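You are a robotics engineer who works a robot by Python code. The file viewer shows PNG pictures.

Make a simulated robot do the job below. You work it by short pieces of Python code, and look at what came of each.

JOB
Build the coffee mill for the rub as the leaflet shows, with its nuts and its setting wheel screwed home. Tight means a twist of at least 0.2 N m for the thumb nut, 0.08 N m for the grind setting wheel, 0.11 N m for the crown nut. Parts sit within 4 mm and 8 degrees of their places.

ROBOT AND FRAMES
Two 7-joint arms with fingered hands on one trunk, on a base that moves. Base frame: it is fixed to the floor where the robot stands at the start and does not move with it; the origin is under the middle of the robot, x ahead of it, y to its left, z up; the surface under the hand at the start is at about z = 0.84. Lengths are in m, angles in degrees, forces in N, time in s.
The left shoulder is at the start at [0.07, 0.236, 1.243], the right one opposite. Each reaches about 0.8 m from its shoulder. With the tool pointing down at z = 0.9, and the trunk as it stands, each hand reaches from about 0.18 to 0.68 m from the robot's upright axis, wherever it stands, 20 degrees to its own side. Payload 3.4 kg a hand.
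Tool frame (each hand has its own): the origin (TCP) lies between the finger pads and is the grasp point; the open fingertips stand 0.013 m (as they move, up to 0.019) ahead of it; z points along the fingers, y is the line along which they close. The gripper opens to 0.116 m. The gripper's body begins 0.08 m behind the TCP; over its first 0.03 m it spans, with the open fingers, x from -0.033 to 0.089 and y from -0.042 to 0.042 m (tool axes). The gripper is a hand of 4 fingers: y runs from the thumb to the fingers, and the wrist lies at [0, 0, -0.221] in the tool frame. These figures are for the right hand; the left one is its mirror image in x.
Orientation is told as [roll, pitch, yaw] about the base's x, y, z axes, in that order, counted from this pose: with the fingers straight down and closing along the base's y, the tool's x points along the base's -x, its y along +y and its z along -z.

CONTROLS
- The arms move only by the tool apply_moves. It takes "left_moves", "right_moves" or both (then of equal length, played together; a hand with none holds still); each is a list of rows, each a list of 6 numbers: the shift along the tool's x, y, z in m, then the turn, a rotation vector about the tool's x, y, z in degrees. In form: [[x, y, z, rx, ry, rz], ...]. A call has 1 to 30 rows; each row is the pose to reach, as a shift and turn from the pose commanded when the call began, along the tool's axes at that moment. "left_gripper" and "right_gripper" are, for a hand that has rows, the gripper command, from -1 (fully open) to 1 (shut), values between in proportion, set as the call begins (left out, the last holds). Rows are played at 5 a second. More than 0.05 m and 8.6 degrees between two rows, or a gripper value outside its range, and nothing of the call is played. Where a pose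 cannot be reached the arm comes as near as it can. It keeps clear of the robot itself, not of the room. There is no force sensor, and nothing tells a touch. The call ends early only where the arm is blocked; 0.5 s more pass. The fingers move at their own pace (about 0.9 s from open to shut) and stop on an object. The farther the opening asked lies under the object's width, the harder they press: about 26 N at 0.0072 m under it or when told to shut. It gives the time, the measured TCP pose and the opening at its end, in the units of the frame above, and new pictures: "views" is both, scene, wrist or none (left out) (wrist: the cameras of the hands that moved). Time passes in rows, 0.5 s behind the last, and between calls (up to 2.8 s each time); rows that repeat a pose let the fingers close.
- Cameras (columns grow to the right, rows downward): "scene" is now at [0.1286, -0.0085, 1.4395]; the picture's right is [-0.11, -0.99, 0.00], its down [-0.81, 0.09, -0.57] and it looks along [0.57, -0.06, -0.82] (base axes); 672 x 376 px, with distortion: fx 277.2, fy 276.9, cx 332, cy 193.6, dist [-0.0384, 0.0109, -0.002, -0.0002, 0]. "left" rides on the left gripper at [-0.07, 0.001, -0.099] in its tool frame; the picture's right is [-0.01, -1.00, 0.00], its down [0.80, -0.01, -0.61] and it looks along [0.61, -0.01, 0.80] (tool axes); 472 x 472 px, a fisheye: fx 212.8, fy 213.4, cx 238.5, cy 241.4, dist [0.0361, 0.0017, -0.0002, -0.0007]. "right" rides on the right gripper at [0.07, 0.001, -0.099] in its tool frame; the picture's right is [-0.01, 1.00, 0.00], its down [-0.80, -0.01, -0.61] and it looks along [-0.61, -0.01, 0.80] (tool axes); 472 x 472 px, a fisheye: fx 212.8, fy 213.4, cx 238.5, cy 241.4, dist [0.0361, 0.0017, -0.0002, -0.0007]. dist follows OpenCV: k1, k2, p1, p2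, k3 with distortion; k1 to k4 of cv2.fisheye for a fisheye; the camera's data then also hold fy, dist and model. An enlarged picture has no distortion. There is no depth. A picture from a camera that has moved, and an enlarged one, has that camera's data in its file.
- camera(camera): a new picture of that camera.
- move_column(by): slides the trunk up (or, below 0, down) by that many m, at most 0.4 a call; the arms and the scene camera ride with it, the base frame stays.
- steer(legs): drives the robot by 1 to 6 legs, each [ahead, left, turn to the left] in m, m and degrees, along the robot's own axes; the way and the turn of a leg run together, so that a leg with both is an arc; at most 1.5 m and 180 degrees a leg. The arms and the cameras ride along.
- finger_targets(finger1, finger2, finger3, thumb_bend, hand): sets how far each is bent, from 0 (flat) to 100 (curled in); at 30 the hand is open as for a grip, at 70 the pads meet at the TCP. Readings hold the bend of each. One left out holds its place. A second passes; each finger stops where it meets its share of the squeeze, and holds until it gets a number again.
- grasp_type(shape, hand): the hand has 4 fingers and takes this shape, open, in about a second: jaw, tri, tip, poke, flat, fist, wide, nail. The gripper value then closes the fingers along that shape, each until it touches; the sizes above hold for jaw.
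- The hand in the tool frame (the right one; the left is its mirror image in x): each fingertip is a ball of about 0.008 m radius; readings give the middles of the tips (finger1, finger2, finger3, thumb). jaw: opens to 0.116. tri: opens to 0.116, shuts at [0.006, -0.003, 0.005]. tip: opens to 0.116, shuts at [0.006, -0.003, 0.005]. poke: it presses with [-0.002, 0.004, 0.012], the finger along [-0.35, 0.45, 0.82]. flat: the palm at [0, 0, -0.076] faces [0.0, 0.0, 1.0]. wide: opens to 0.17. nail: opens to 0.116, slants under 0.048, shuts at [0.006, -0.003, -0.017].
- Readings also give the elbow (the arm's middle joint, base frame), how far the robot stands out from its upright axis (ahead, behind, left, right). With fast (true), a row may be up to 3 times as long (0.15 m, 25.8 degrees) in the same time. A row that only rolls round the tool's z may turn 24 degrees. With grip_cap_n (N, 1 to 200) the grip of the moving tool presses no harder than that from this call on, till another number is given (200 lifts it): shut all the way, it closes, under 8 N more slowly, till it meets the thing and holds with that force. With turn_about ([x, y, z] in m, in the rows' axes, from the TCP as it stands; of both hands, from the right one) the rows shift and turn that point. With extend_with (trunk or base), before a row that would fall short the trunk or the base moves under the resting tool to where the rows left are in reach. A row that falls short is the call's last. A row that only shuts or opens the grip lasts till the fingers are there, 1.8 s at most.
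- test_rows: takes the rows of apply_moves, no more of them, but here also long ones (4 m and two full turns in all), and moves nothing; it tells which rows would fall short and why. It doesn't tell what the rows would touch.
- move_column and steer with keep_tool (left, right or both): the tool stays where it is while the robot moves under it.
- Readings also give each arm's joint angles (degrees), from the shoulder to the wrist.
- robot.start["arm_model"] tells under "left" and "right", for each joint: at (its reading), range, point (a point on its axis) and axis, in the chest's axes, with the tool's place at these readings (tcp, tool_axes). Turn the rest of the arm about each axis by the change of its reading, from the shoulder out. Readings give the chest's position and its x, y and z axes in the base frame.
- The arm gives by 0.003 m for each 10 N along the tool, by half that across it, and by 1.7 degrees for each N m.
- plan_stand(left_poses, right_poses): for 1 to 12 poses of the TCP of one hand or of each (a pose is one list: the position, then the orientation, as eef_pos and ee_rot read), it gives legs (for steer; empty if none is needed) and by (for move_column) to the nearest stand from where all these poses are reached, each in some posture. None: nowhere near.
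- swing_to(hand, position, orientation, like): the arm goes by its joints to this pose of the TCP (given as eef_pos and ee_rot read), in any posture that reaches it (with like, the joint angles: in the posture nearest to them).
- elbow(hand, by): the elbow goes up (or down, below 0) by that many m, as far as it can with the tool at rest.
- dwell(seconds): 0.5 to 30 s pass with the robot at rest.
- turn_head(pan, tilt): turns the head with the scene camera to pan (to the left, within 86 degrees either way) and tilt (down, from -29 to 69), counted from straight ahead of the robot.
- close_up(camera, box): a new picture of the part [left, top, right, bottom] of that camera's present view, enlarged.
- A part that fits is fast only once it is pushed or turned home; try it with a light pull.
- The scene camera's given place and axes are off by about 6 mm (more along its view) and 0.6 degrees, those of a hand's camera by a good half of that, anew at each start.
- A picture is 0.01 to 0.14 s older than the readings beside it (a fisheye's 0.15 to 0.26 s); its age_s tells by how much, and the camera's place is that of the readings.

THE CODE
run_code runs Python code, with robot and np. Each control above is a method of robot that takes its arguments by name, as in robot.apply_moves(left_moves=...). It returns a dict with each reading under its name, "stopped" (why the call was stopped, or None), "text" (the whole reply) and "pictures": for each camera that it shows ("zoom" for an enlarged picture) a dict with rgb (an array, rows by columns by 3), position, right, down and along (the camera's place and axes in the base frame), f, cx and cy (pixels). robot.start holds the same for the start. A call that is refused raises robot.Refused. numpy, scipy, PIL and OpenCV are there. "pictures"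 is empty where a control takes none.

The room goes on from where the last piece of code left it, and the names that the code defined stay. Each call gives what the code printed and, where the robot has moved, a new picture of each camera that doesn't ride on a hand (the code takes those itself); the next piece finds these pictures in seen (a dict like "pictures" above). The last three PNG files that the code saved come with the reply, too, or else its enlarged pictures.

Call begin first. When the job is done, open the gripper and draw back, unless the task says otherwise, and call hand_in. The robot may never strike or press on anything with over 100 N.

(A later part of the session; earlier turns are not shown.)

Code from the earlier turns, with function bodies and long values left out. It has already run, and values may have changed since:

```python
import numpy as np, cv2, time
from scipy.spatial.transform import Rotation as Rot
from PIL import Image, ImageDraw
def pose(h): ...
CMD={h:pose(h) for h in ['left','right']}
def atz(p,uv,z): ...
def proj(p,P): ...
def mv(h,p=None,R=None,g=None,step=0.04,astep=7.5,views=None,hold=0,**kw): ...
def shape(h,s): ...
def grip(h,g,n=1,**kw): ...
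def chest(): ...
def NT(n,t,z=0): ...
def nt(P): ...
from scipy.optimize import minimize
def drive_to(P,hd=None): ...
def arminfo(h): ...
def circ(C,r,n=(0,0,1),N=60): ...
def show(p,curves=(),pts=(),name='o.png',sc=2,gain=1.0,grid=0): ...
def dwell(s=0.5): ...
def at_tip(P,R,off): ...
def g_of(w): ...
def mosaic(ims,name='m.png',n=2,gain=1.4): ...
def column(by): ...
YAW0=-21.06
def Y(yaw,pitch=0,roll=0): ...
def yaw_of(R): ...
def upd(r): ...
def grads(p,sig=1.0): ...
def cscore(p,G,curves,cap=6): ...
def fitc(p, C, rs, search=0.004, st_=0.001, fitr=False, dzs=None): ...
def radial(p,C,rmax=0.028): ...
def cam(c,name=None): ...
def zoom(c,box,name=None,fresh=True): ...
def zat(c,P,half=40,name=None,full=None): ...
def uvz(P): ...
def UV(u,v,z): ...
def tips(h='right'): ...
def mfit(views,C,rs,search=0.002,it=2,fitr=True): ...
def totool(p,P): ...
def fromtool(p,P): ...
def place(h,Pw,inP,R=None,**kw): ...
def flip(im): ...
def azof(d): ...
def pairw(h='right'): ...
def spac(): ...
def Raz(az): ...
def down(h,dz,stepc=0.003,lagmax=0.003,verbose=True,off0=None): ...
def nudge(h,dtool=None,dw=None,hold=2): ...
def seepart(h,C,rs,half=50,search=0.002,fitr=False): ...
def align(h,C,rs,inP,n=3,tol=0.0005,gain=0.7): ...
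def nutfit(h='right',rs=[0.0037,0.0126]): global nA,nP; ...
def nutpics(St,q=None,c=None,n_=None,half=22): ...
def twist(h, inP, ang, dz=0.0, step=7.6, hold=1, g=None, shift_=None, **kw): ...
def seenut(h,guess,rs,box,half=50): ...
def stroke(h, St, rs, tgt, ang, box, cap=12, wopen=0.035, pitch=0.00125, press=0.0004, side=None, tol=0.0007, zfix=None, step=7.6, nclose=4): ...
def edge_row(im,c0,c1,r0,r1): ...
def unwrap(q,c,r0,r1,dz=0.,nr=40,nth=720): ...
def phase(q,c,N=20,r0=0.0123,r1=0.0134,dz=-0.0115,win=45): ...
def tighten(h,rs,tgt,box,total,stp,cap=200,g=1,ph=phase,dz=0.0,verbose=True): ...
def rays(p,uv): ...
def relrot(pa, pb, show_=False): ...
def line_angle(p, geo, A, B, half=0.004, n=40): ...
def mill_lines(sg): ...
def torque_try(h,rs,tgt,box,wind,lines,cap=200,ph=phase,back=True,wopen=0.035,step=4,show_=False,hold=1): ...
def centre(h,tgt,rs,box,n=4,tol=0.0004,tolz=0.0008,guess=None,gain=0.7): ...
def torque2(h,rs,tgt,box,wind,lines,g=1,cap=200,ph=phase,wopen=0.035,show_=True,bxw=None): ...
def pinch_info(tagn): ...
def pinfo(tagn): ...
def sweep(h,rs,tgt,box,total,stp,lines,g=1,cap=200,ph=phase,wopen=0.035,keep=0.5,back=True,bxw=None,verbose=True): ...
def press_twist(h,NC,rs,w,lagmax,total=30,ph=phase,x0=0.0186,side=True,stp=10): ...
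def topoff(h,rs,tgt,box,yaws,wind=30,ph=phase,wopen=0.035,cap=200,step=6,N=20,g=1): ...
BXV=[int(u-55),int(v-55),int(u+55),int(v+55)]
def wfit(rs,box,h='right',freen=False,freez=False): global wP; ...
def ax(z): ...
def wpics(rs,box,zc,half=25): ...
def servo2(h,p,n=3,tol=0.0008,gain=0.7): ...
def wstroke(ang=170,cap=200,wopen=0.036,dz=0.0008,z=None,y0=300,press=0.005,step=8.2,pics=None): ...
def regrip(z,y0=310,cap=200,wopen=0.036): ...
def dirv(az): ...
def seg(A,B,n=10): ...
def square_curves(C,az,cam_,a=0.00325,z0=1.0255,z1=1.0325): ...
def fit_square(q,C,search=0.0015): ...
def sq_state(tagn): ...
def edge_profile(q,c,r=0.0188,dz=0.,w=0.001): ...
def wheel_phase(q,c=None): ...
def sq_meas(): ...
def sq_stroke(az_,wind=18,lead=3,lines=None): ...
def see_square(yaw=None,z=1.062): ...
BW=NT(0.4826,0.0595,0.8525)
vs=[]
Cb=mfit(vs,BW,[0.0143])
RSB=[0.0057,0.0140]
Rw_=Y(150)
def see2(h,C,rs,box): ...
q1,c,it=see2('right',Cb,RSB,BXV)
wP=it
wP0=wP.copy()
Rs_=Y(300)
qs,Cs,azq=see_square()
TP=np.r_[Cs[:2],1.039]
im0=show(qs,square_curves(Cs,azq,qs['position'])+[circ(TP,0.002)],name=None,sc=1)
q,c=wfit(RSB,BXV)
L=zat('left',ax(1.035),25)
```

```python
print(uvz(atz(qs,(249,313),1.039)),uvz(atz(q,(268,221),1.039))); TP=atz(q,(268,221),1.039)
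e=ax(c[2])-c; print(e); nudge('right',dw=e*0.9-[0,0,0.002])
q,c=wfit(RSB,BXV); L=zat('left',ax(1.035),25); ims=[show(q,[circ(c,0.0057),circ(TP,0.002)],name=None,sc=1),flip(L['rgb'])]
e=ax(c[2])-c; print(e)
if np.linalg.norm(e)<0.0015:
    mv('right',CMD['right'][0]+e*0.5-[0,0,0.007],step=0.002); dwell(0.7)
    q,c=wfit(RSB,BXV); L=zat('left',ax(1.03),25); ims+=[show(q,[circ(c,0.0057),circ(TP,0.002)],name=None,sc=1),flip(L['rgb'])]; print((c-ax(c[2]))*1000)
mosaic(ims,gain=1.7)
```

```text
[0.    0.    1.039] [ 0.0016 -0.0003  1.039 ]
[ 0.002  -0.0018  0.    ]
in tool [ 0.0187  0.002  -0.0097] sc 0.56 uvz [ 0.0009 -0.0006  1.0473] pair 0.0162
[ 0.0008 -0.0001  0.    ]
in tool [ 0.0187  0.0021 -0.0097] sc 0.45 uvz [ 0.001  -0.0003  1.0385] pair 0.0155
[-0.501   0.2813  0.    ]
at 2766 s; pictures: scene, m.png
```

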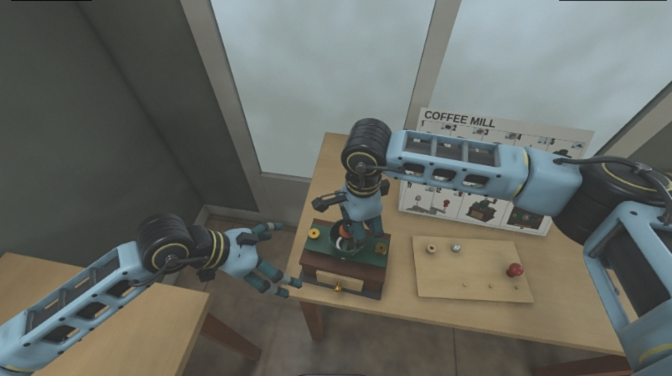

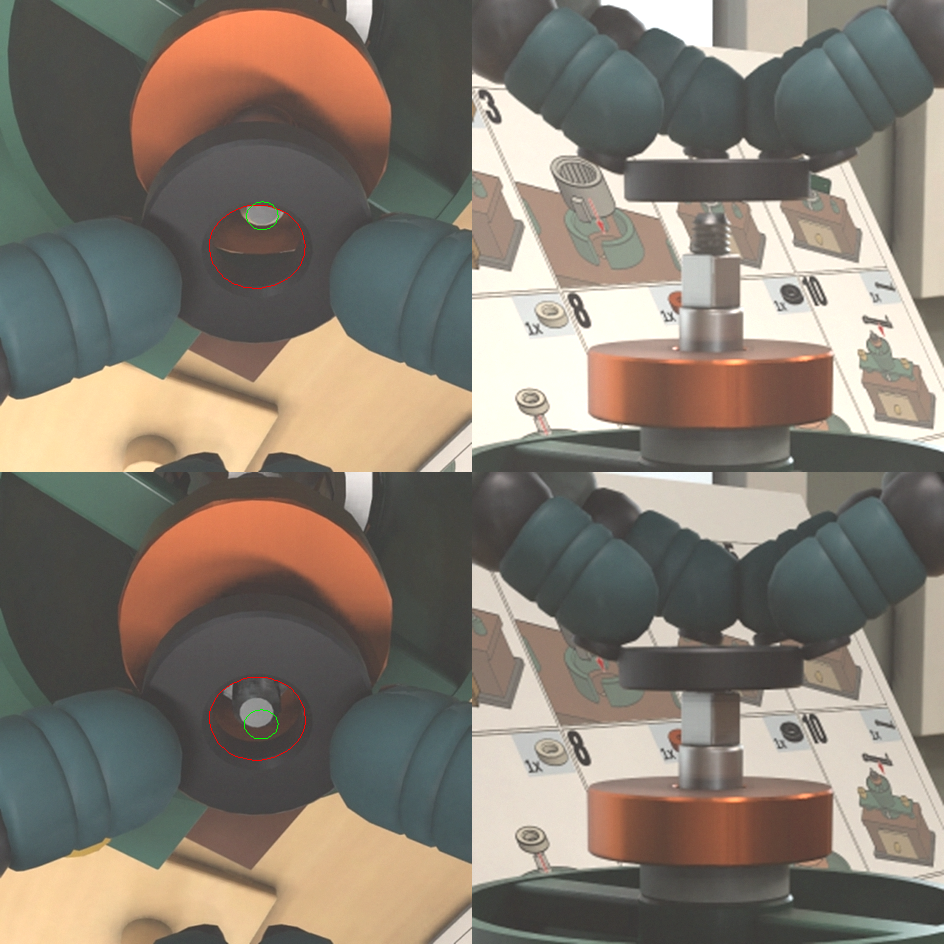

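```python
mv('right',CMD['right'][0]+CMD['right'][1]@[0.0004,0,0]-[0,0,0.010],step=0.002); dwell(0.5)
lag=down('right',0.004,0.002,0.002); dwell(0.5)
q,c=wfit(RSB,BXV); L0=zat('left',ax(1.025),25)
grip('right',g_of(0.04),5); dwell(0.5)
mv('right',CMD['right'][0]+[0,0,0.045],step=0.01); dwell(0.7)
L=zat('left',ax(1.025),22); qs=zat('right',ax(1.025),35)
mosaic([q['rgb'],flip(L0['rgb']),qs['rgb'],flip(L['rgb'])],gain=1.6)
```

```text
z 1.0175 lag -1.2; z 1.0153 lag -1.4;
in tool [ 0.0206  0.0022 -0.0097] sc 0.43 uvz [-0.0001  0.0041  1.0247] pair 0.0155
at 2775 s; pictures: scene, m.png
```

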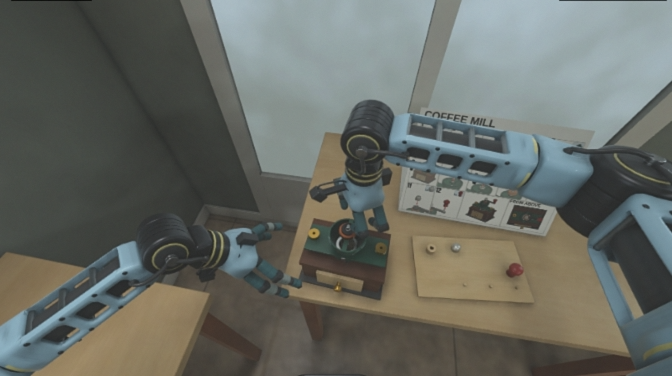

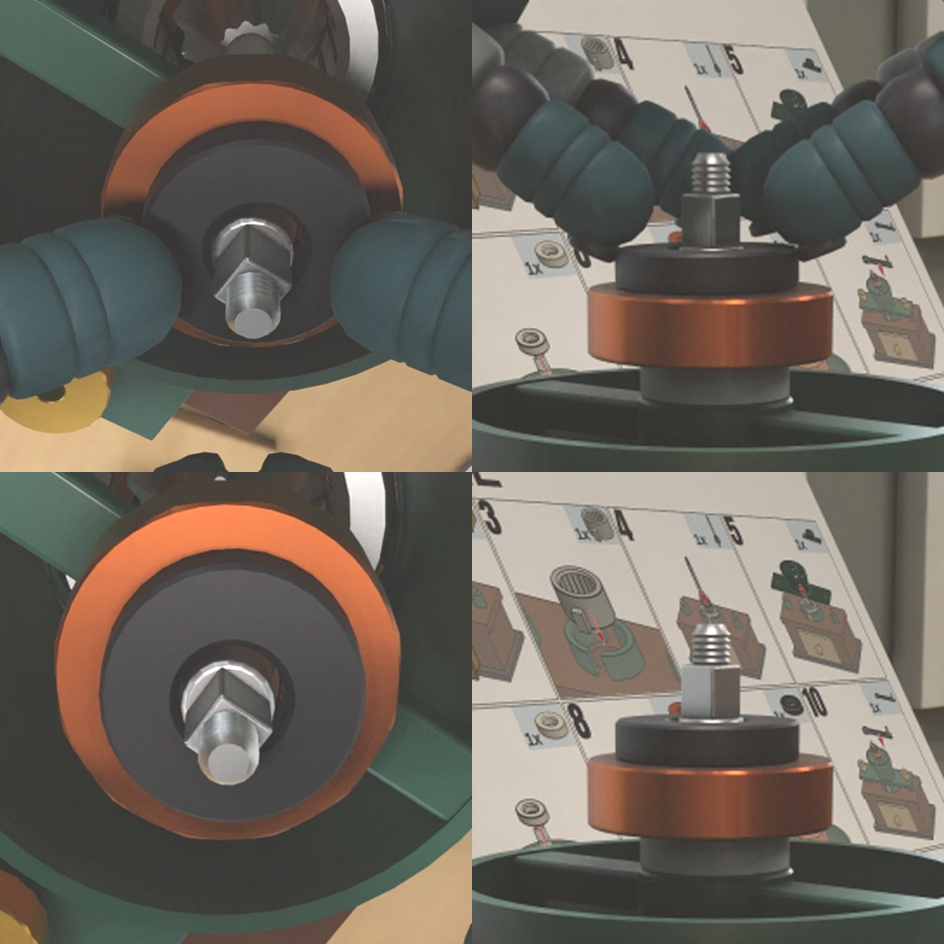

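```python
mv('right',NT(0.47,0.14,1.07),Y(240)); mv('right',NT(0.47,0.02,1.05),Y(150))
mv('left',NT(0.36,0.52,1.13),Y(110,25))
drive_to(NT(0.05,0.12,0),-21); arminfo('left'); arminfo('right')
mv('right',NT(0.50,-0.30,1.03),Y(60))
column(1.29-chest()[0][2])
CK=NT(0.506,-0.366,0.848)
mv('right',NT(0.53,-0.372,0.95),Y(-17)); dwell(0.7); arminfo('right')
fr=cam('right'); qa=zat('right',CK+0.04*dirv(-17),75,None,fr)
mosaic([fr['rgb'],qa['rgb']],gain=1.5)
```

```text
base [0.0936, 0.0995, -21.6] [0.0516 0.1265 0.    ] None {}
tcp [0.4115 0.3033 1.1286] wrist [0.3912 0.3957 1.329 ] elbow [0.1936 0.6033 1.2254] clr 0.508 [21.0, 64.8, -16.3, 135.8, -90.9, 88.5, 63.4]
tcp [ 0.4271 -0.2088  1.0499] wrist [ 0.4238 -0.2104  1.2708] elbow [ 0.1749 -0.381   1.3138] clr 0.407 [66.0, 83.2, -76.8, 123.2, -98.1, 82.7, -9.9]
tcp [ 0.5294 -0.3712  0.9487] wrist [ 0.5271 -0.3721  1.1724] elbow [ 0.23   -0.3596  1.2399] clr 0.299 [60.7, 69.2, -72.2, 73.5, -97.1, 77.6, 109.7]
at 2792 s; pictures: scene, m.png
```

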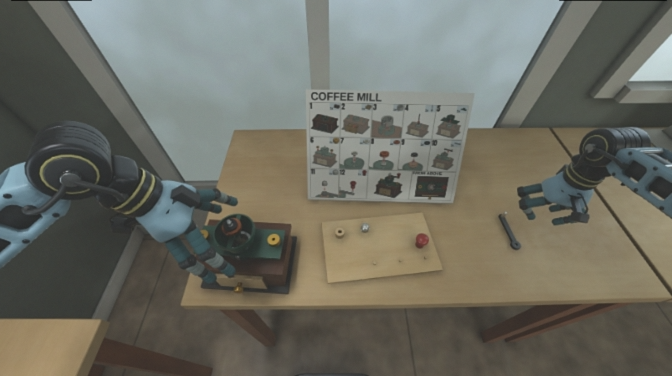

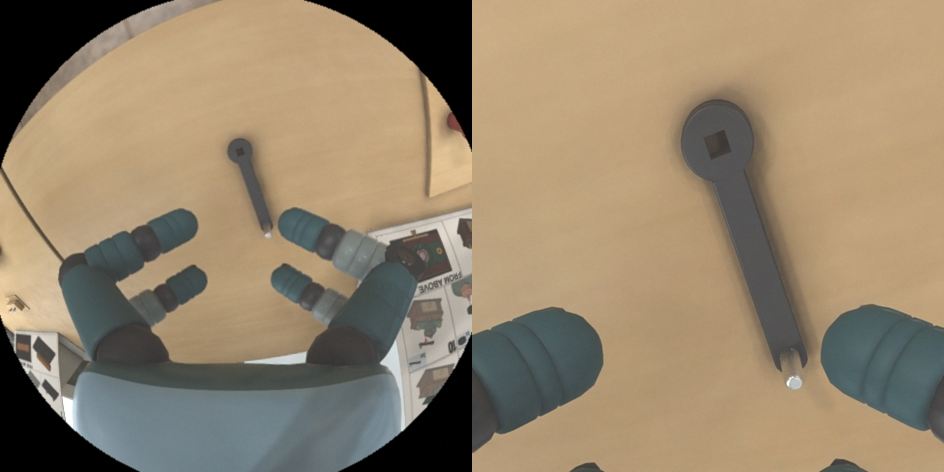

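```python
Hc=atz(qa,(245,143),0.848); Pn=atz(qa,(318,357),0.848); aK=azof(Pn-Hc); print(nt(Hc),nt(Pn),aK,np.linalg.norm(Pn-Hc))
vs=[]; fulls=[]
for yw,dd in ((aK+70,0.0),(aK,0.0)):
    mv('right',at_tip(Hc+[0,0,0.05],Y(yw),[0.0,0,0]),Y(yw)); dwell(0.7); f_=cam('right'); vs.append(zat('right',Hc,28,None,f_)); fulls.append(zat('right',Hc+0.04*dirv(aK),75,None,f_))
Hc=mfit(vs,Hc,[0.0117]); print([radial(q,Hc,0.016) for q in vs])
mosaic([show(q,[circ(Hc,0.0117)],name=None,sc=1) for q in vs]+[q['rgb'] for q in fulls],gain=1.8)
```

```text
[ 0.5067 -0.3634  0.848 ] [ 0.5944 -0.3589  0.848 ] 2.9078823816539803 0.08787257174834445
uvz [ 0.0748 -0.6778  0.8478] nt [ 0.506  -0.3632  0.8478] res [0.01, 0.01] r [0.0118] sc [np.float64(0.9), np.float64(0.7)]
[[(np.float64(0.0037), np.float64(0.47)), (np.float64(0.0118), np.float64(0.93)), (np.float64(0.0134), np.float64(0.29)), (np.float64(0.0149), np.float64(0.32))], [(np.float64(0.0037), np.float64(0.44)), (np.float64(0.0117), np.float64(0.71)), (np.float64(0.0133), np.float64(0.31)), (np.float64(0.0148), np.float64(0.35))]]
at 2799 s; pictures: scene, m.png
```

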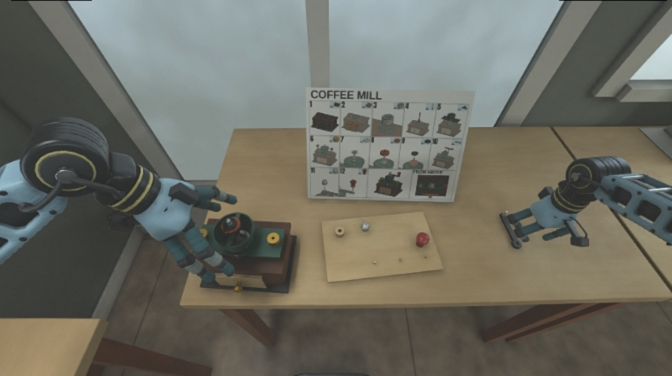

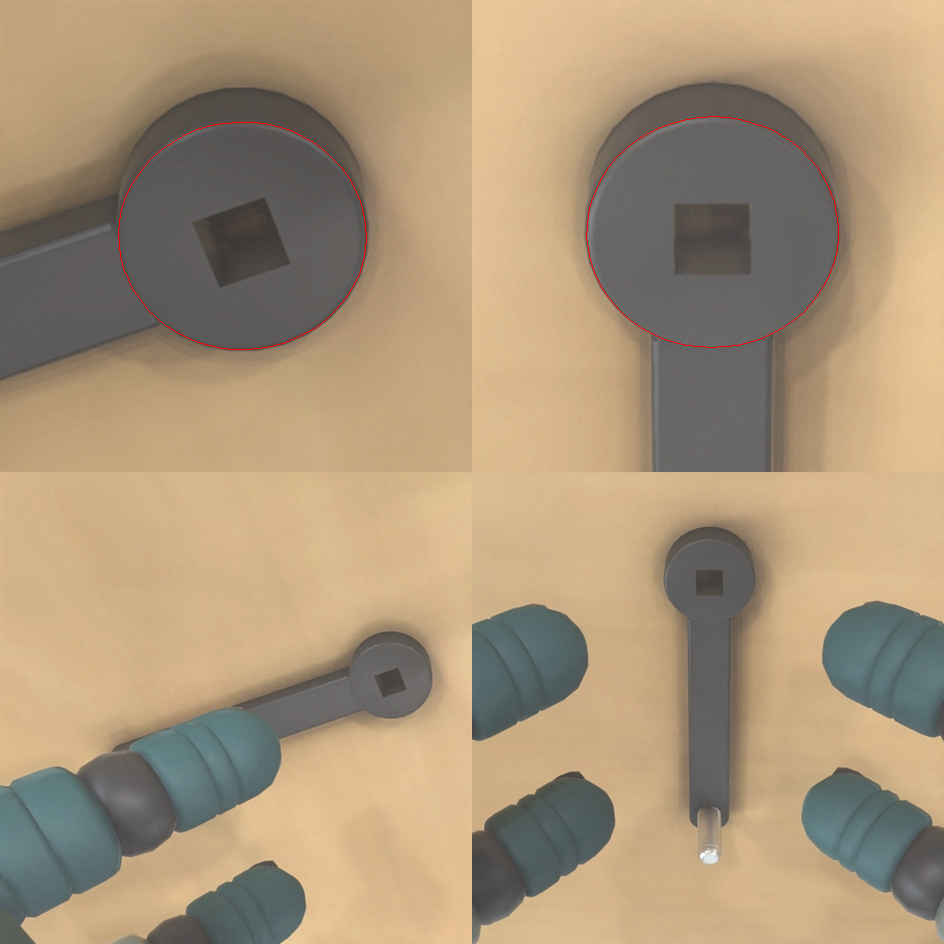

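```python
def crank_curves(H,R):
    # H: centre of the hub's top face; R: x along the arm, z up
    T=lambda P:H+np.array(P)@R.T
    a=0.00355; sq=[(a,a),(a,-a),(-a,-a),(-a,a),(a,a)]
    th=np.radians(np.linspace(35,325,40))
    return [T(np.c_[0.0118*np.cos(th),0.0118*np.sin(th),0*th-0.0002])]+[T(seg([*sq[k],0],[*sq[k+1],0],6)) for k in range(4)]+[T(seg([0.013,s_*0.006,-0.002],[0.08,s_*0.006,-0.002],25)) for s_ in (1,-1)]
def fit_crank(q,H,R,free=(0,1,5),search=0.002):
    best=None; G=grads(q,2.5)
    for dx in np.arange(-search,search+1e-6,0.001):
        for dy in np.arange(-search,search+1e-6,0.001):
            s_=cscore(q,G,crank_curves(H+[dx,dy,0],R))
            if best is None or s_>best[0]: best=(s_,dx,dy)
    H=H+[best[1],best[2],0]; free=list(free); x=np.zeros(len(free))
    def par(x):
        y=np.zeros(6); y[free]=x; return H+y[:3],Rot.from_rotvec(y[3:]*20).as_matrix()@R
    for sig in (2.0,1.0):
        G=grads(q,sig); o=minimize(lambda x:-cscore(q,G,crank_curves(*par(x))),x,method='Nelder-Mead',options=dict(initial_simplex=x+np.vstack([np.zeros(len(x)),np.eye(len(x))*0.0003]),xatol=1e-5,fatol=1e-4)); x=o.x
    return (*par(x),-o.fun)
def Rz_(az): return Rot.from_euler('z',az+YAW0,degrees=True).as_matrix()
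Hc,Rk,sc=fit_crank(fulls[1],Hc,Rz_(aK)); aK=azof(Rk[:,0]); print(nt(Hc),aK,sc)
grip('right',g_of(0.024),5,grip_cap_n=10)
HT=np.array([0.0405,0,-0.0122])   # hub top in the tool when gripped
Rg_=Y(aK)
mv('right',at_tip(Hc+[0,0,0.02],Rg_,HT),Rg_,step=0.012); mv('right',at_tip(Hc+[0,0,0.008],Rg_,HT),step=0.005); servo2('right',at_tip(Hc+[0,0,0.007],Rg_,HT)); dwell(0.5)
f_=cam('right'); u,v=proj(f_,fromtool(f_,[0.012,0,-0.01])); BXK=[int(u-95),int(v-95),int(u+95),int(v+95)]
q=zoom('right',BXK); Hc,Rk,sc=fit_crank(q,Hc,Rk); print(totool(q,Hc),azof(Rk[:,0])-yaw_of(q['tcp'][1]),sc); tips('right')
show(q,crank_curves(Hc,Rk),gain=1.6);
```

```text
[ 0.5062 -0.3633  0.8478] 2.335007871698162 0.8992489595158718
[ 0.0392 -0.0001 -0.0048] -0.049981890119703554 0.7280600531892284
right w 0.0245 [67.0, 66.0, 66.0, 48.0] [[0.0196, 0.0204, -0.0179], [-0.0182, 0.0194, -0.017], [-0.0183, -0.0204, -0.017], [0.0191, -0.0197, -0.0175]]
at 2807 s; pictures: scene, o.png
```

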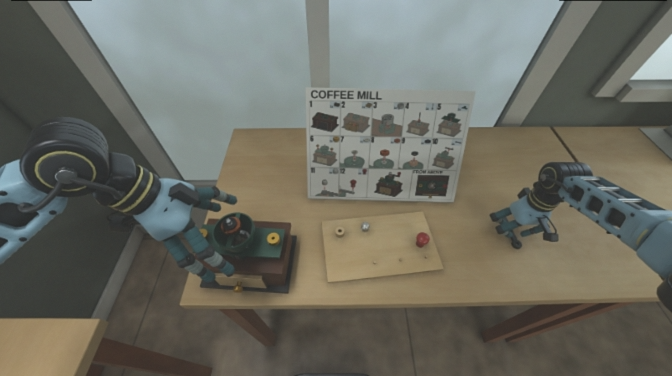

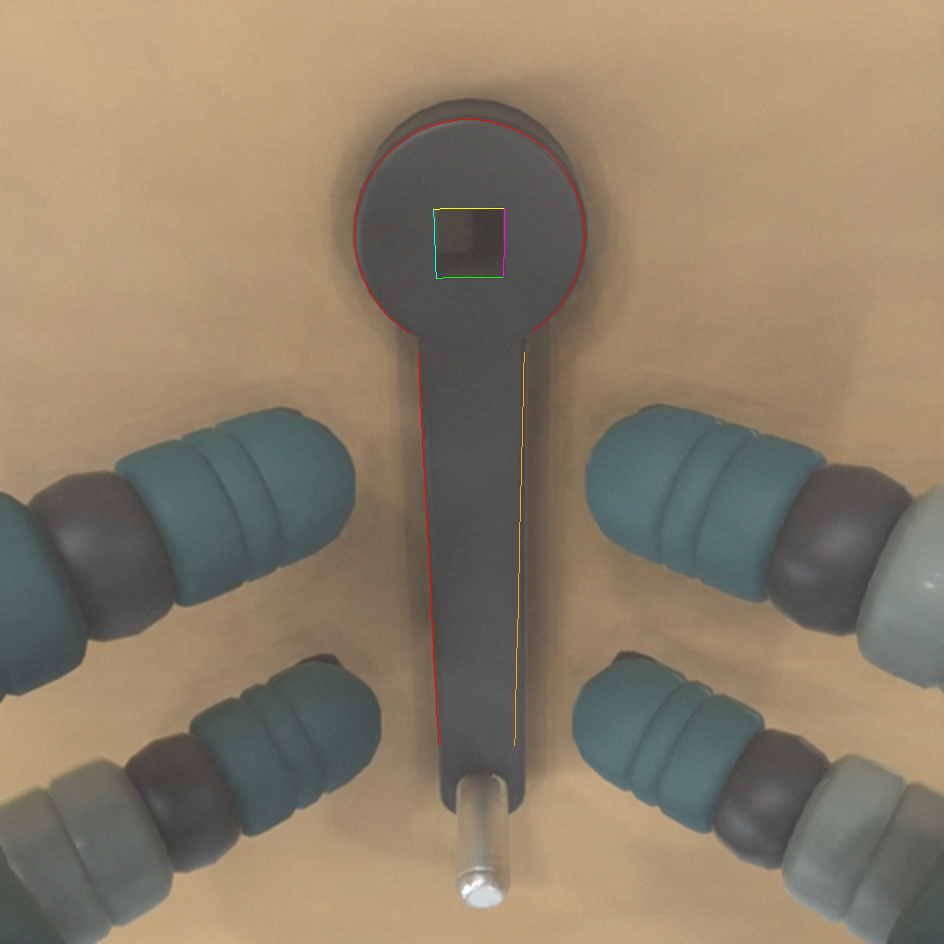

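```python
qtop=q
mv('right',CMD['right'][0]+[0,0,0.05],step=0.015)
M_=Hc+0.045*dirv(aK); Rv=Y(aK+90,-25)
mv('right',M_+[0,0,0.075]+0.035*dirv(aK+270),Y(aK+90,0)); mv('right',M_+[0,0,0.06]+0.07*dirv(aK+270),Y(aK+90,20)); dwell(0.7)
fr=cam('right'); qv=zat('right',M_,60,None,fr); print(nt(qv['position']))
show(qv,crank_curves(Hc,Rk)+[np.array([Hc-[0,0,0.0078]+0.006*dirv(aK+270),Hc-[0,0,0.0078]+0.09*dirv(aK)+0.006*dirv(aK+270)])],gain=1.7);
```

```text
[ 0.5557 -0.4667  1.0215]
at 2813 s; pictures: scene, o.png
```

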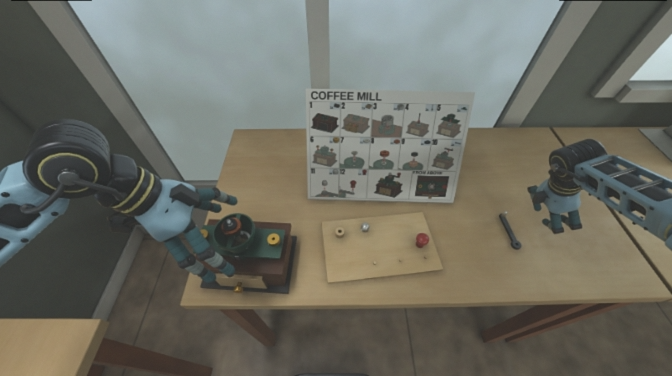

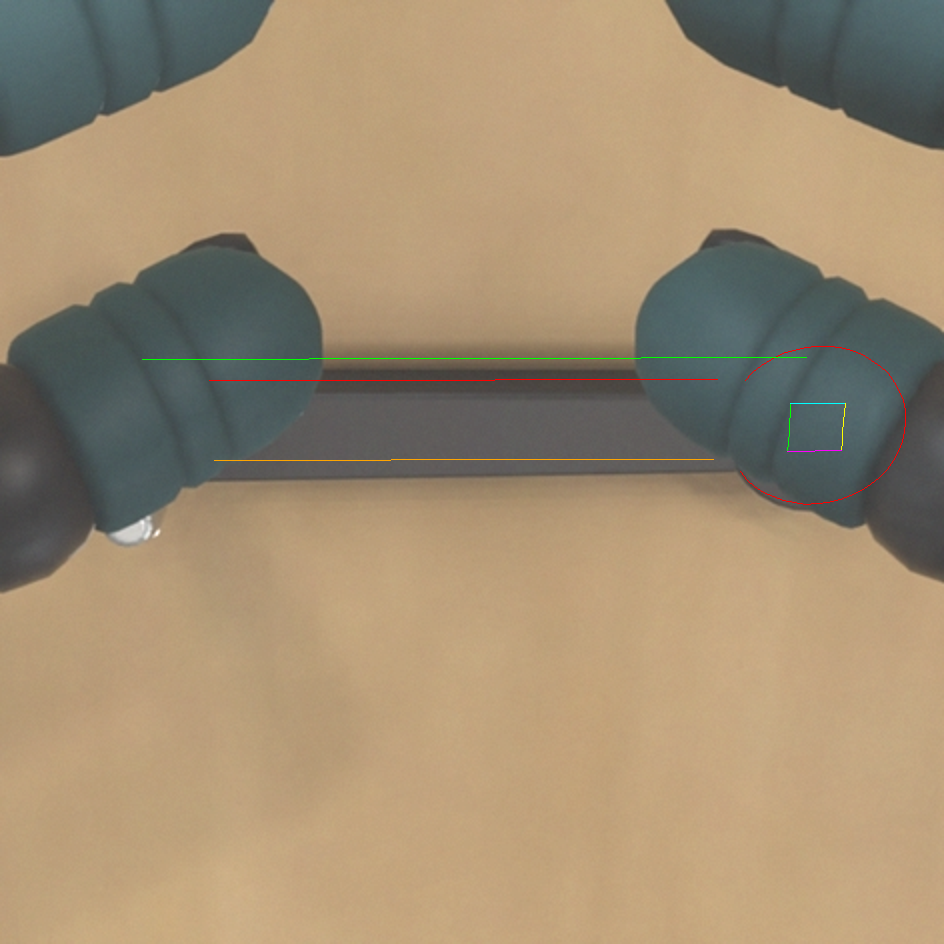

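```python
def crank_curves(H,R):
    T=lambda P:H+np.array(P)@R.T
    a=0.00355; sq=[(a,a),(a,-a),(-a,-a),(-a,a),(a,a)]
    th=np.radians(np.linspace(35,325,40))
    return [T(np.c_[0.0118*np.cos(th),0.0118*np.sin(th),0*th-0.0002])]+[T(seg([*sq[k],0],[*sq[k+1],0],6)) for k in range(4)]+[T(seg([0.013,s_*0.0059,-0.002],[0.085,s_*0.0068,-0.002],25)) for s_ in (1,-1)]
Hc,Rk,sc=fit_crank(qtop,Hc,Rk); aK=azof(Rk[:,0]); print(aK,sc); Rg_=Y(aK)
mv('right',M_+[0,0,0.06],Y(aK+45)); mv('right',at_tip(Hc+[0,0,0.03],Rg_,HT),Rg_,step=0.02)
mv('right',at_tip(Hc+[0,0,0.008],Rg_,HT),step=0.006); servo2('right',at_tip(Hc+[0,0,0.006],Rg_,HT)); dwell(0.5)
for k in range(6):
    q=zoom('right',BXK); H2,R2,sc=fit_crank(q,Hc,Rk); it=totool(q,H2); e=it-HT; print(np.round(it,4),round(azof(R2[:,0])-yaw_of(q['tcp'][1]),2),round(sc,2),pose('right')[0][2])
    if abs(e[0])<0.0015 and abs(e[1])<0.0007 and abs(e[2])<0.0006: break
    nudge('right',e*0.75)
grip('right',1,10,grip_cap_n=10); dwell(0.6); tips('right')
q1=zoom('right',BXK); H2,R2,sc=fit_crank(q1,Hc,Rk); print(totool(q1,H2),sc,pose('right')[0][2])
mv('right',CMD['right'][0]+[0,0,0.008],step=0.003); dwell(0.8); tips('right')
q=zoom('right',BXK); H3,R3,sc=fit_crank(q,fromtool(q,totool(q1,H2)),R2); print(totool(q,H3),sc,pose('right')[0][2])
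s=zat('scene',M_,36)
mosaic([show(q1,crank_curves(H2,R2),name=None,sc=1),show(q,crank_curves(H3,R3),name=None,sc=1),np.array(Image.fromarray(s['rgb']).resize((839,472)))[:,183:655]],gain=1.7)
```

```text
3.0033439078674236 0.8039995493553788
[ 0.0414  0.0005 -0.0063] -0.45 0.77 0.841
[ 0.0414  0.     -0.0103] -0.48 0.69 0.8371
[ 0.0406  0.0004 -0.0115] -0.42 0.7 0.8366
[ 0.0389 -0.0001 -0.0123] -0.48 0.73 0.8352
[ 0.0405 -0.0003 -0.0129] -0.5 0.79 0.8341
[ 0.0405 -0.0003 -0.013 ] -0.48 0.78 0.834
right w 0.003 [74.0, 74.0, 74.0, 50.0] [[0.0194, 0.0096, -0.0178], [-0.0186, 0.0086, -0.0169], [-0.0185, -0.0103, -0.017], [0.0188, -0.009, -0.0179]]
[ 0.0406  0.     -0.0102] 0.5941828789718879 0.8369
right w 0.0032 [74.0, 74.0, 74.0, 50.0] [[0.0194, 0.0096, -0.0178], [-0.0186, 0.0086, -0.0169], [-0.0185, -0.0103, -0.017], [0.0188, -0.009, -0.0179]]
[ 0.0406 -0.     -0.0102] 0.7062656244005612 0.8451
at 2836 s; pictures: scene, m.png
```

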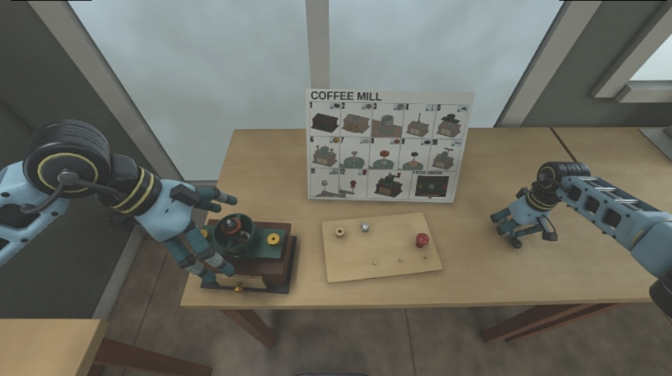

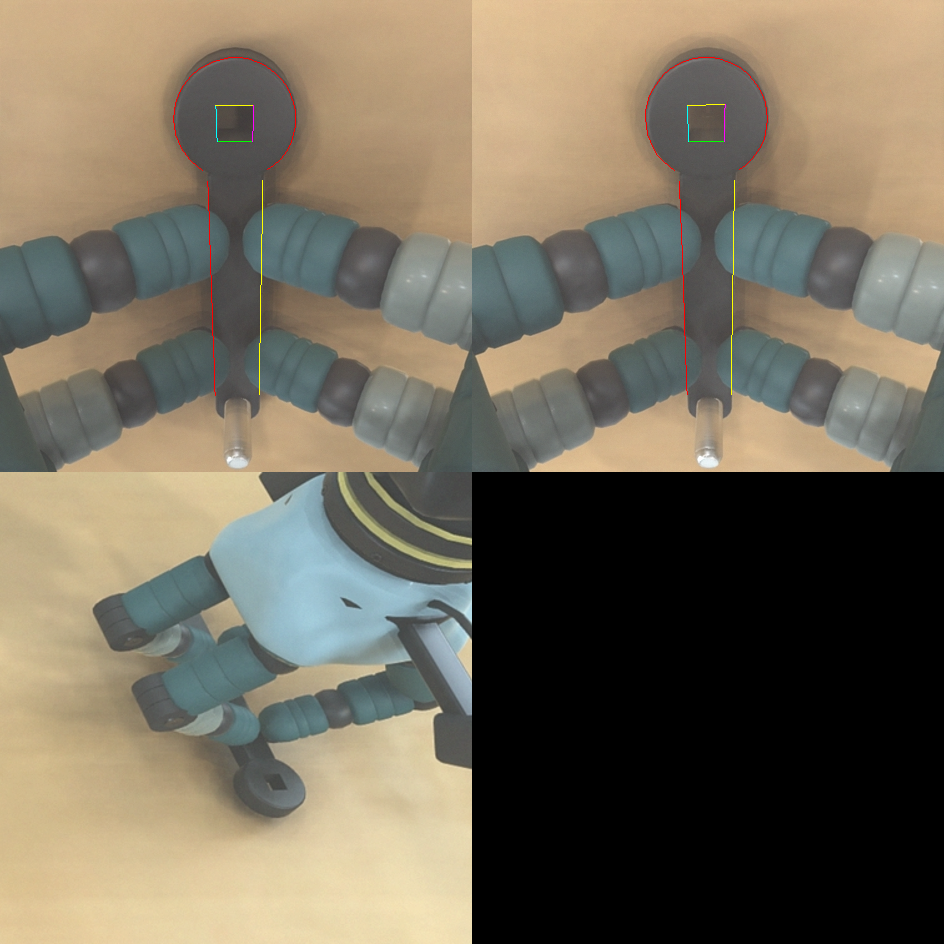

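```python
kP=totool(q,H3); kR=q['tcp'][1].T@R3
def kfit(free=(0,1,5),box=None):
    global kP,kR
    q=zoom('right',BXK if box is None else box); H,R,sc=fit_crank(q,fromtool(q,kP),q['tcp'][1]@kR,free=free,search=0.001); kP=totool(q,H); kR=q['tcp'][1].T@R
    print('hub in tool',np.round(kP,4),'rot',np.round(Rot.from_matrix(np.diag([-1,1,-1.])@kR).as_euler('xyz',degrees=True),1),'sc',round(sc,2),'uvz',uvz(H),'az',round(azof(R[:,0]),1),spac()); return q,H,R
p0=CMD['right'][0].copy()
rows=[[0,0,-0.01,0,0,0],[0,0,0,0,0,0],[0,0.012,-0.01,0,0,0],[0,-0.012,0,0,0,0],[0.012,0,-0.01,0,0,0],[0,0,0,0,0,0]]
upd(robot.apply_moves(right_moves=rows)); dwell(1.0); q,H,R=kfit()
mv('right',NT(0.50,-0.33,0.86),Y(90),step=0.01); mv('right',None,Y(180)); mv('right',None,Y(225)); dwell(0.8); q,H,R=kfit(); arminfo('right')
show(q,crank_curves(H,R),gain=1.6);
```

```text
hub in tool [ 0.041  -0.0001 -0.0102] rot [-0.1 -0.1 -0.2] sc 0.68 uvz [ 0.0742 -0.6746  0.8562] az 3.1 [0.0193 0.0189]
hub in tool [ 0.0409  0.     -0.0102] rot [-0.1 -0.1 -0.3] sc 0.97 uvz [ 0.0931 -0.6148  0.8695] az -135.3 [0.018  0.0186]
tcp [ 0.4989 -0.3308  0.8599] wrist [ 0.4978 -0.3323  1.0822] elbow [ 0.2275 -0.3581  1.2206] clr 0.264 [56.6, 68.3, -83.5, 79.0, -97.7, 63.6, -123.6]
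at 2848 s; pictures: scene, o.png
```

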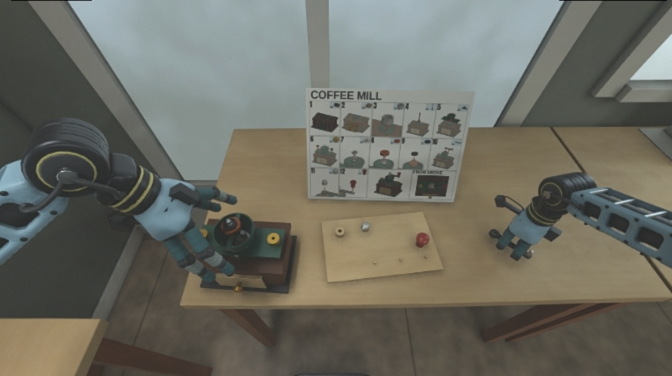

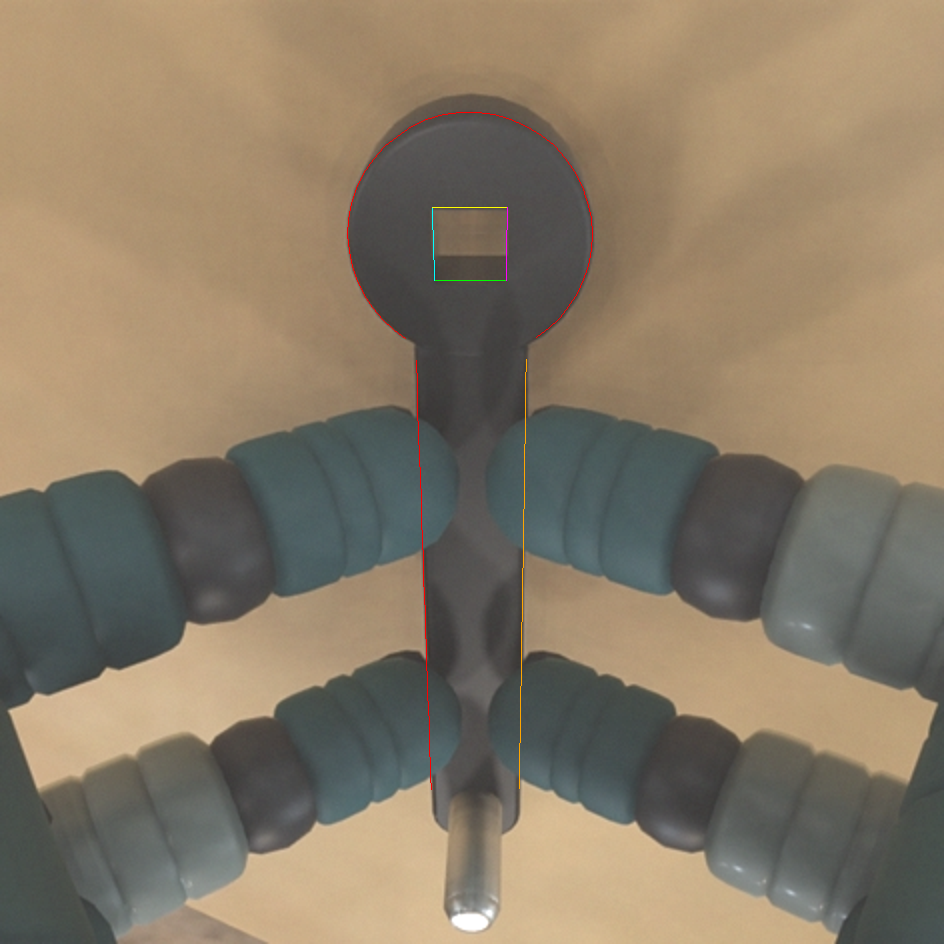

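```python
column(0.04)
mv('right',NT(0.49,-0.30,0.93),step=0.015); mv('right',NT(0.47,-0.16,0.93),Y(250),step=0.02)
drive_to(NT(0.04,0.28,0),-11); dwell(0.6); arminfo('right'); arminfo('left')
q,H,R=kfit()
mv('left',NT(0.385,0.47,1.06),Y(122,40)); mv('left',NT(0.385,0.445,1.02),Y(122,40)); dwell(0.6); arminfo('left')
L=zat('left',ax(1.03),22); fl=cam('left')
mosaic([show(q,crank_curves(H,R),name=None,sc=1),flip(show(L,[np.array([ax(1.0),ax(1.06)])],name=None,sc=1))],gain=1.6)
```

```text
base [0.1346, 0.2419, -10.8] [0.0387 0.2741 0.    ] None {}
tcp [0.5038 0.0712 0.93  ] wrist [0.5005 0.0697 1.1527] elbow [ 0.3192 -0.1535  1.2541] clr 0.281 [58.9, 63.2, -85.0, 106.5, -110.7, 72.2, -114.6]
tcp [0.3594 0.5141 1.1261] wrist [0.3228 0.6005 1.3279] elbow [0.0905 0.7681 1.2237] clr 0.665 [21.3, 64.9, -16.3, 135.9, -90.6, 88.7, 63.6]
hub in tool [ 0.0409  0.0007 -0.0102] rot [-0.1 -0.1 -0.1] sc 1.15 uvz [ 0.0531 -0.203   0.9397] az -99.1 [0.0197 0.0194]
tcp [0.3843 0.4465 1.0166] wrist [0.3055 0.5667 1.1883] elbow [0.0526 0.7353 1.1648] clr 0.6 [0.5, 55.7, -24.9, 133.2, -115.9, 60.5, 66.7]
at 2859 s; pictures: scene, m.png
```

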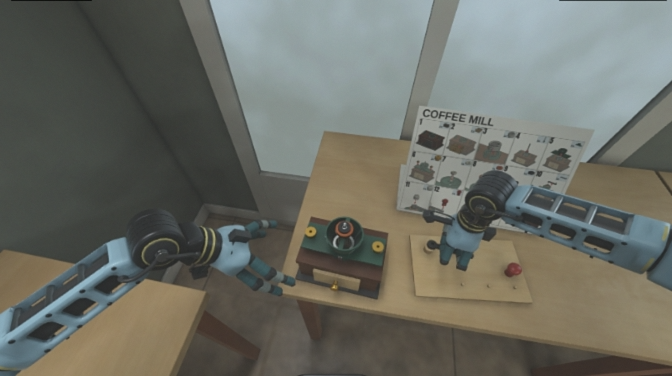

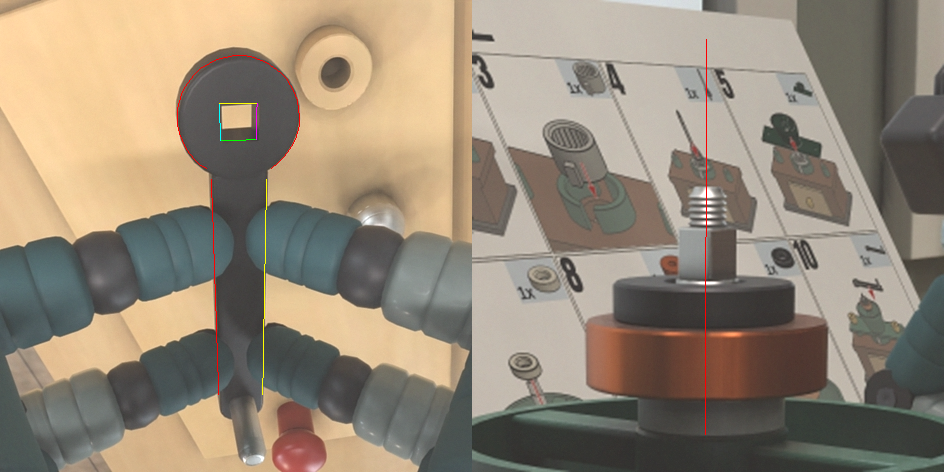

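```python
mv('right',NT(0.472,0.068,0.885),step=0.012)
mv('right',NT(0.472,0.068,0.853),step=0.006); dwell(0.6)
q=zoom('right',BXK); s=zat('scene',NT(0.472,0.068,0.86),36); tips('right')
mosaic([q['rgb'],np.array(Image.fromarray(s['rgb']).resize((839,472)))[:,183:655]],gain=1.6)
```

```text
right w 0.0028 [76.0, 75.0, 73.0, 50.0] [[0.0194, 0.0079, -0.0191], [-0.0183, 0.0075, -0.0192], [-0.0186, -0.0098, -0.0158], [0.0193, -0.0104, -0.0163]]
at 2863 s; pictures: scene, m.png
```

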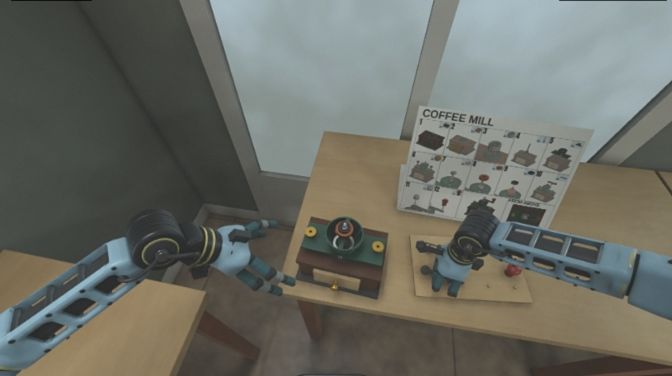

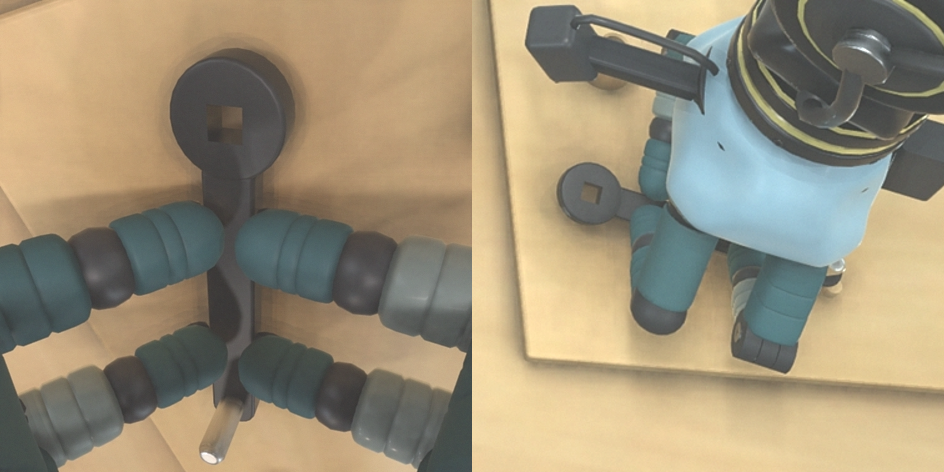

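```python
lag=down('right',0.0095,0.0024,0.002); dwell(0.5); q0=zoom('right',BXK); tips('right')
grip('right',g_of(0.024),5); dwell(0.7)
q=zoom('right',BXK); H,R,sc=fit_crank(q,np.r_[fromtool(q,kP)[:2],0.855],Rz_(yaw_of(q['tcp'][1])),search=0.003); print(nt(H),totool(q,H),azof(R[:,0]),sc)
mosaic([q0['rgb'],show(q,crank_curves(H,R),name=None,sc=1)],gain=1.6)
```

```text
z 0.8504 lag -0.5; z 0.8509 lag 2.4;
right w 0.0021 [74.0, 74.0, 74.0, 51.0] [[0.0188, 0.0086, -0.0167], [-0.0188, 0.0099, -0.0172], [-0.0196, -0.0092, -0.0175], [0.0197, -0.0092, -0.0171]]
[0.4775 0.1066 0.855 ] [ 0.04    0.0001 -0.0055] -99.25476394595867 0.9058423768726899
at 2869 s; pictures: scene, m.png
```

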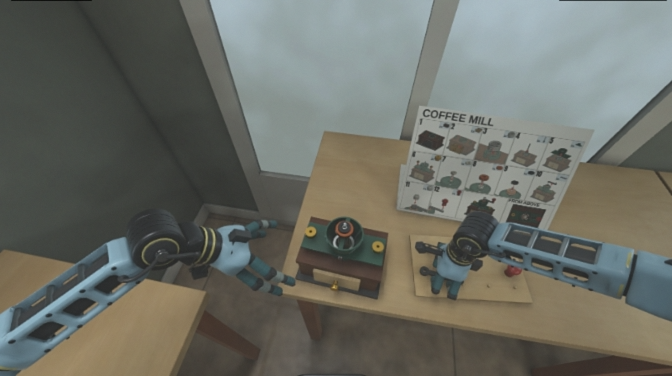

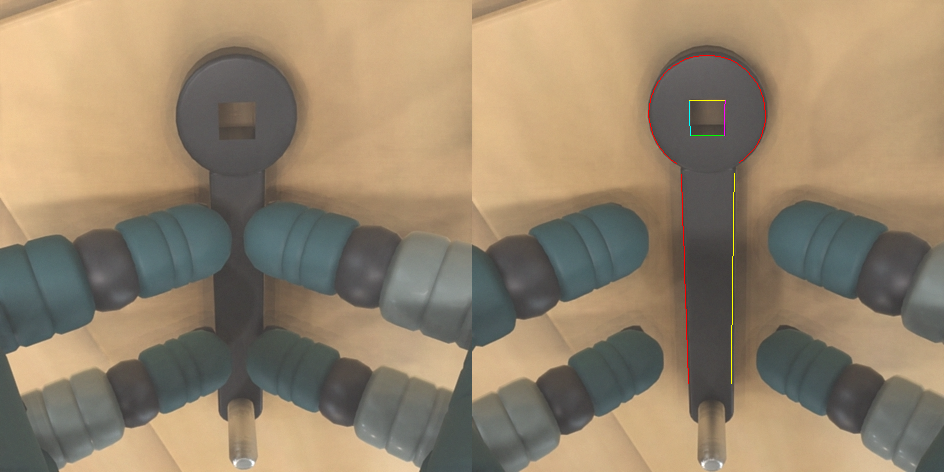

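```python
mv('right',CMD['right'][0]+[0,0,0.06],step=0.012); grip('right',g_of(0.045),3)
M_=H+0.045*dirv(-99)
mv('right',M_+[0,0,0.075]+0.03*dirv(170),Y(170+180-360+360,0) if False else Y(200)); mv('right',M_+[0,0,0.07]-0.035*dirv(-9),Y(171,25)); dwell(0.7)
fr=cam('right'); qv=zat('right',M_,70,None,fr); s=zat('scene',M_,34)
mosaic([fr['rgb'],show(qv,crank_curves(H,R),name=None,sc=1),np.array(Image.fromarray(s['rgb']).resize((839,472)))[:,183:655]],gain=1.6)
```

```text
at 2876 s; pictures: scene, m.png
```

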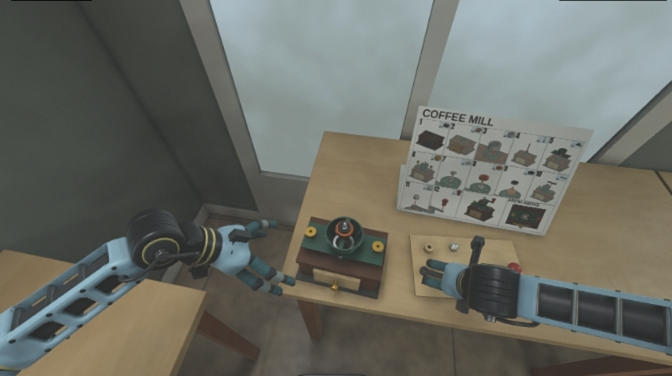

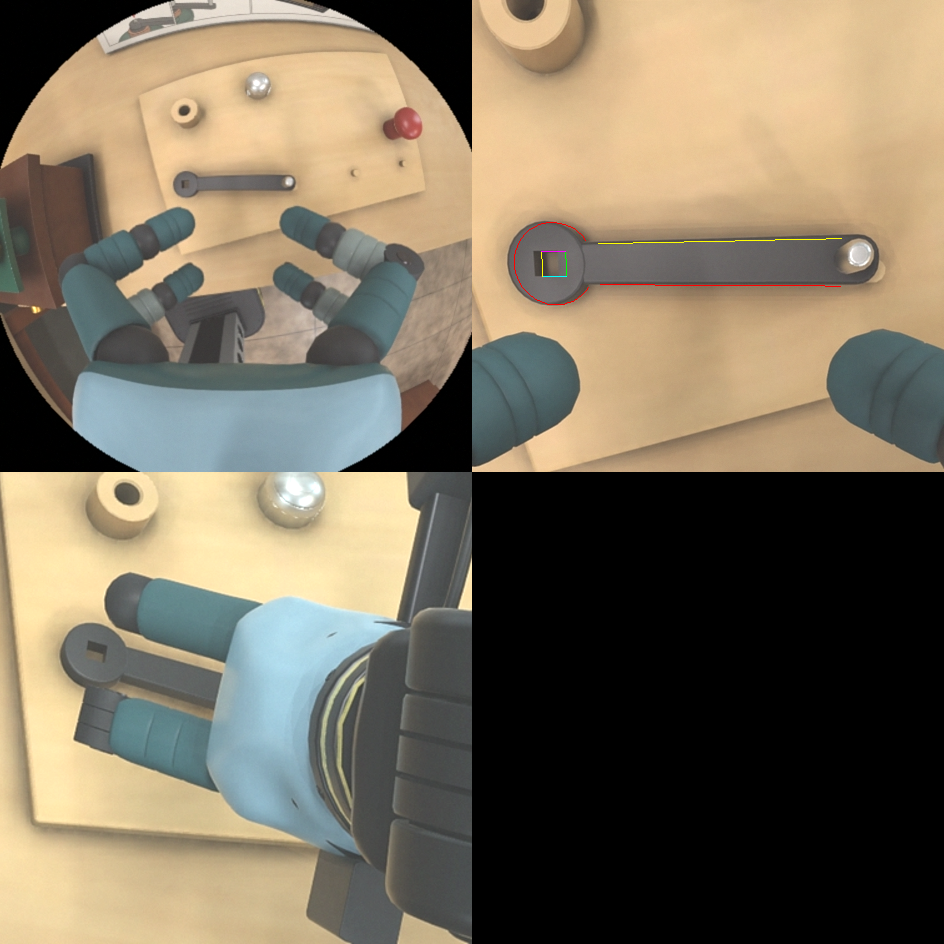

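```python
Rt=Rz_(-99)@Rot.from_euler('y',-3.3,degrees=True).as_matrix()
H,Rt,sc=fit_crank(qv,np.r_[H[:2],0.8555],Rt,search=0.003); print(nt(H),azof(Rt[:,0]),sc)
FL_=np.diag([-1.,1,-1]); Rg_=Rt@FL_; HT=np.array([0.0183,0,-0.0103])
mv('right',M_+[0,0,0.075],Y(215)); mv('right',at_tip(H+[0,0,0.04],Rg_,HT),Rg_,step=0.02,g=g_of(0.034),grip_cap_n=6)
mv('right',at_tip(H+[0,0,0.01],Rg_,HT),step=0.008); servo2('right',at_tip(H+[0,0,0.007],Rg_,HT)); dwell(0.5)
f_=cam('right'); u,v=proj(f_,fromtool(f_,[-0.008,0,-0.01])); BXK=[int(u-85),int(v-85),int(u+85),int(v+85)]
for k in range(6):
    q=zoom('right',BXK); H2,R2,sc=fit_crank(q,H,Rt); it=totool(q,H2); e=it-HT; print(np.round(it,4),round(azof(R2[:,0])-yaw_of(q['tcp'][1]),2),round(sc,2),pose('right')[0][2])
    if abs(e[0])<0.0008 and abs(e[1])<0.0007 and abs(e[2])<0.0007: break
    nudge('right',e*0.7)
show(q,crank_curves(H2,R2),gain=1.6);
```

```text
[0.4782 0.1089 0.8555] -99.15959926549125 1.478482028547784
[ 0.0153  0.0008 -0.0025] 0.08 1.03 0.8542
[ 0.0164  0.0003 -0.0078] 0.14 0.98 0.8484
[ 0.018  -0.0001 -0.0096] 0.05 0.94 0.8473
at 2888 s; pictures: scene, o.png
```

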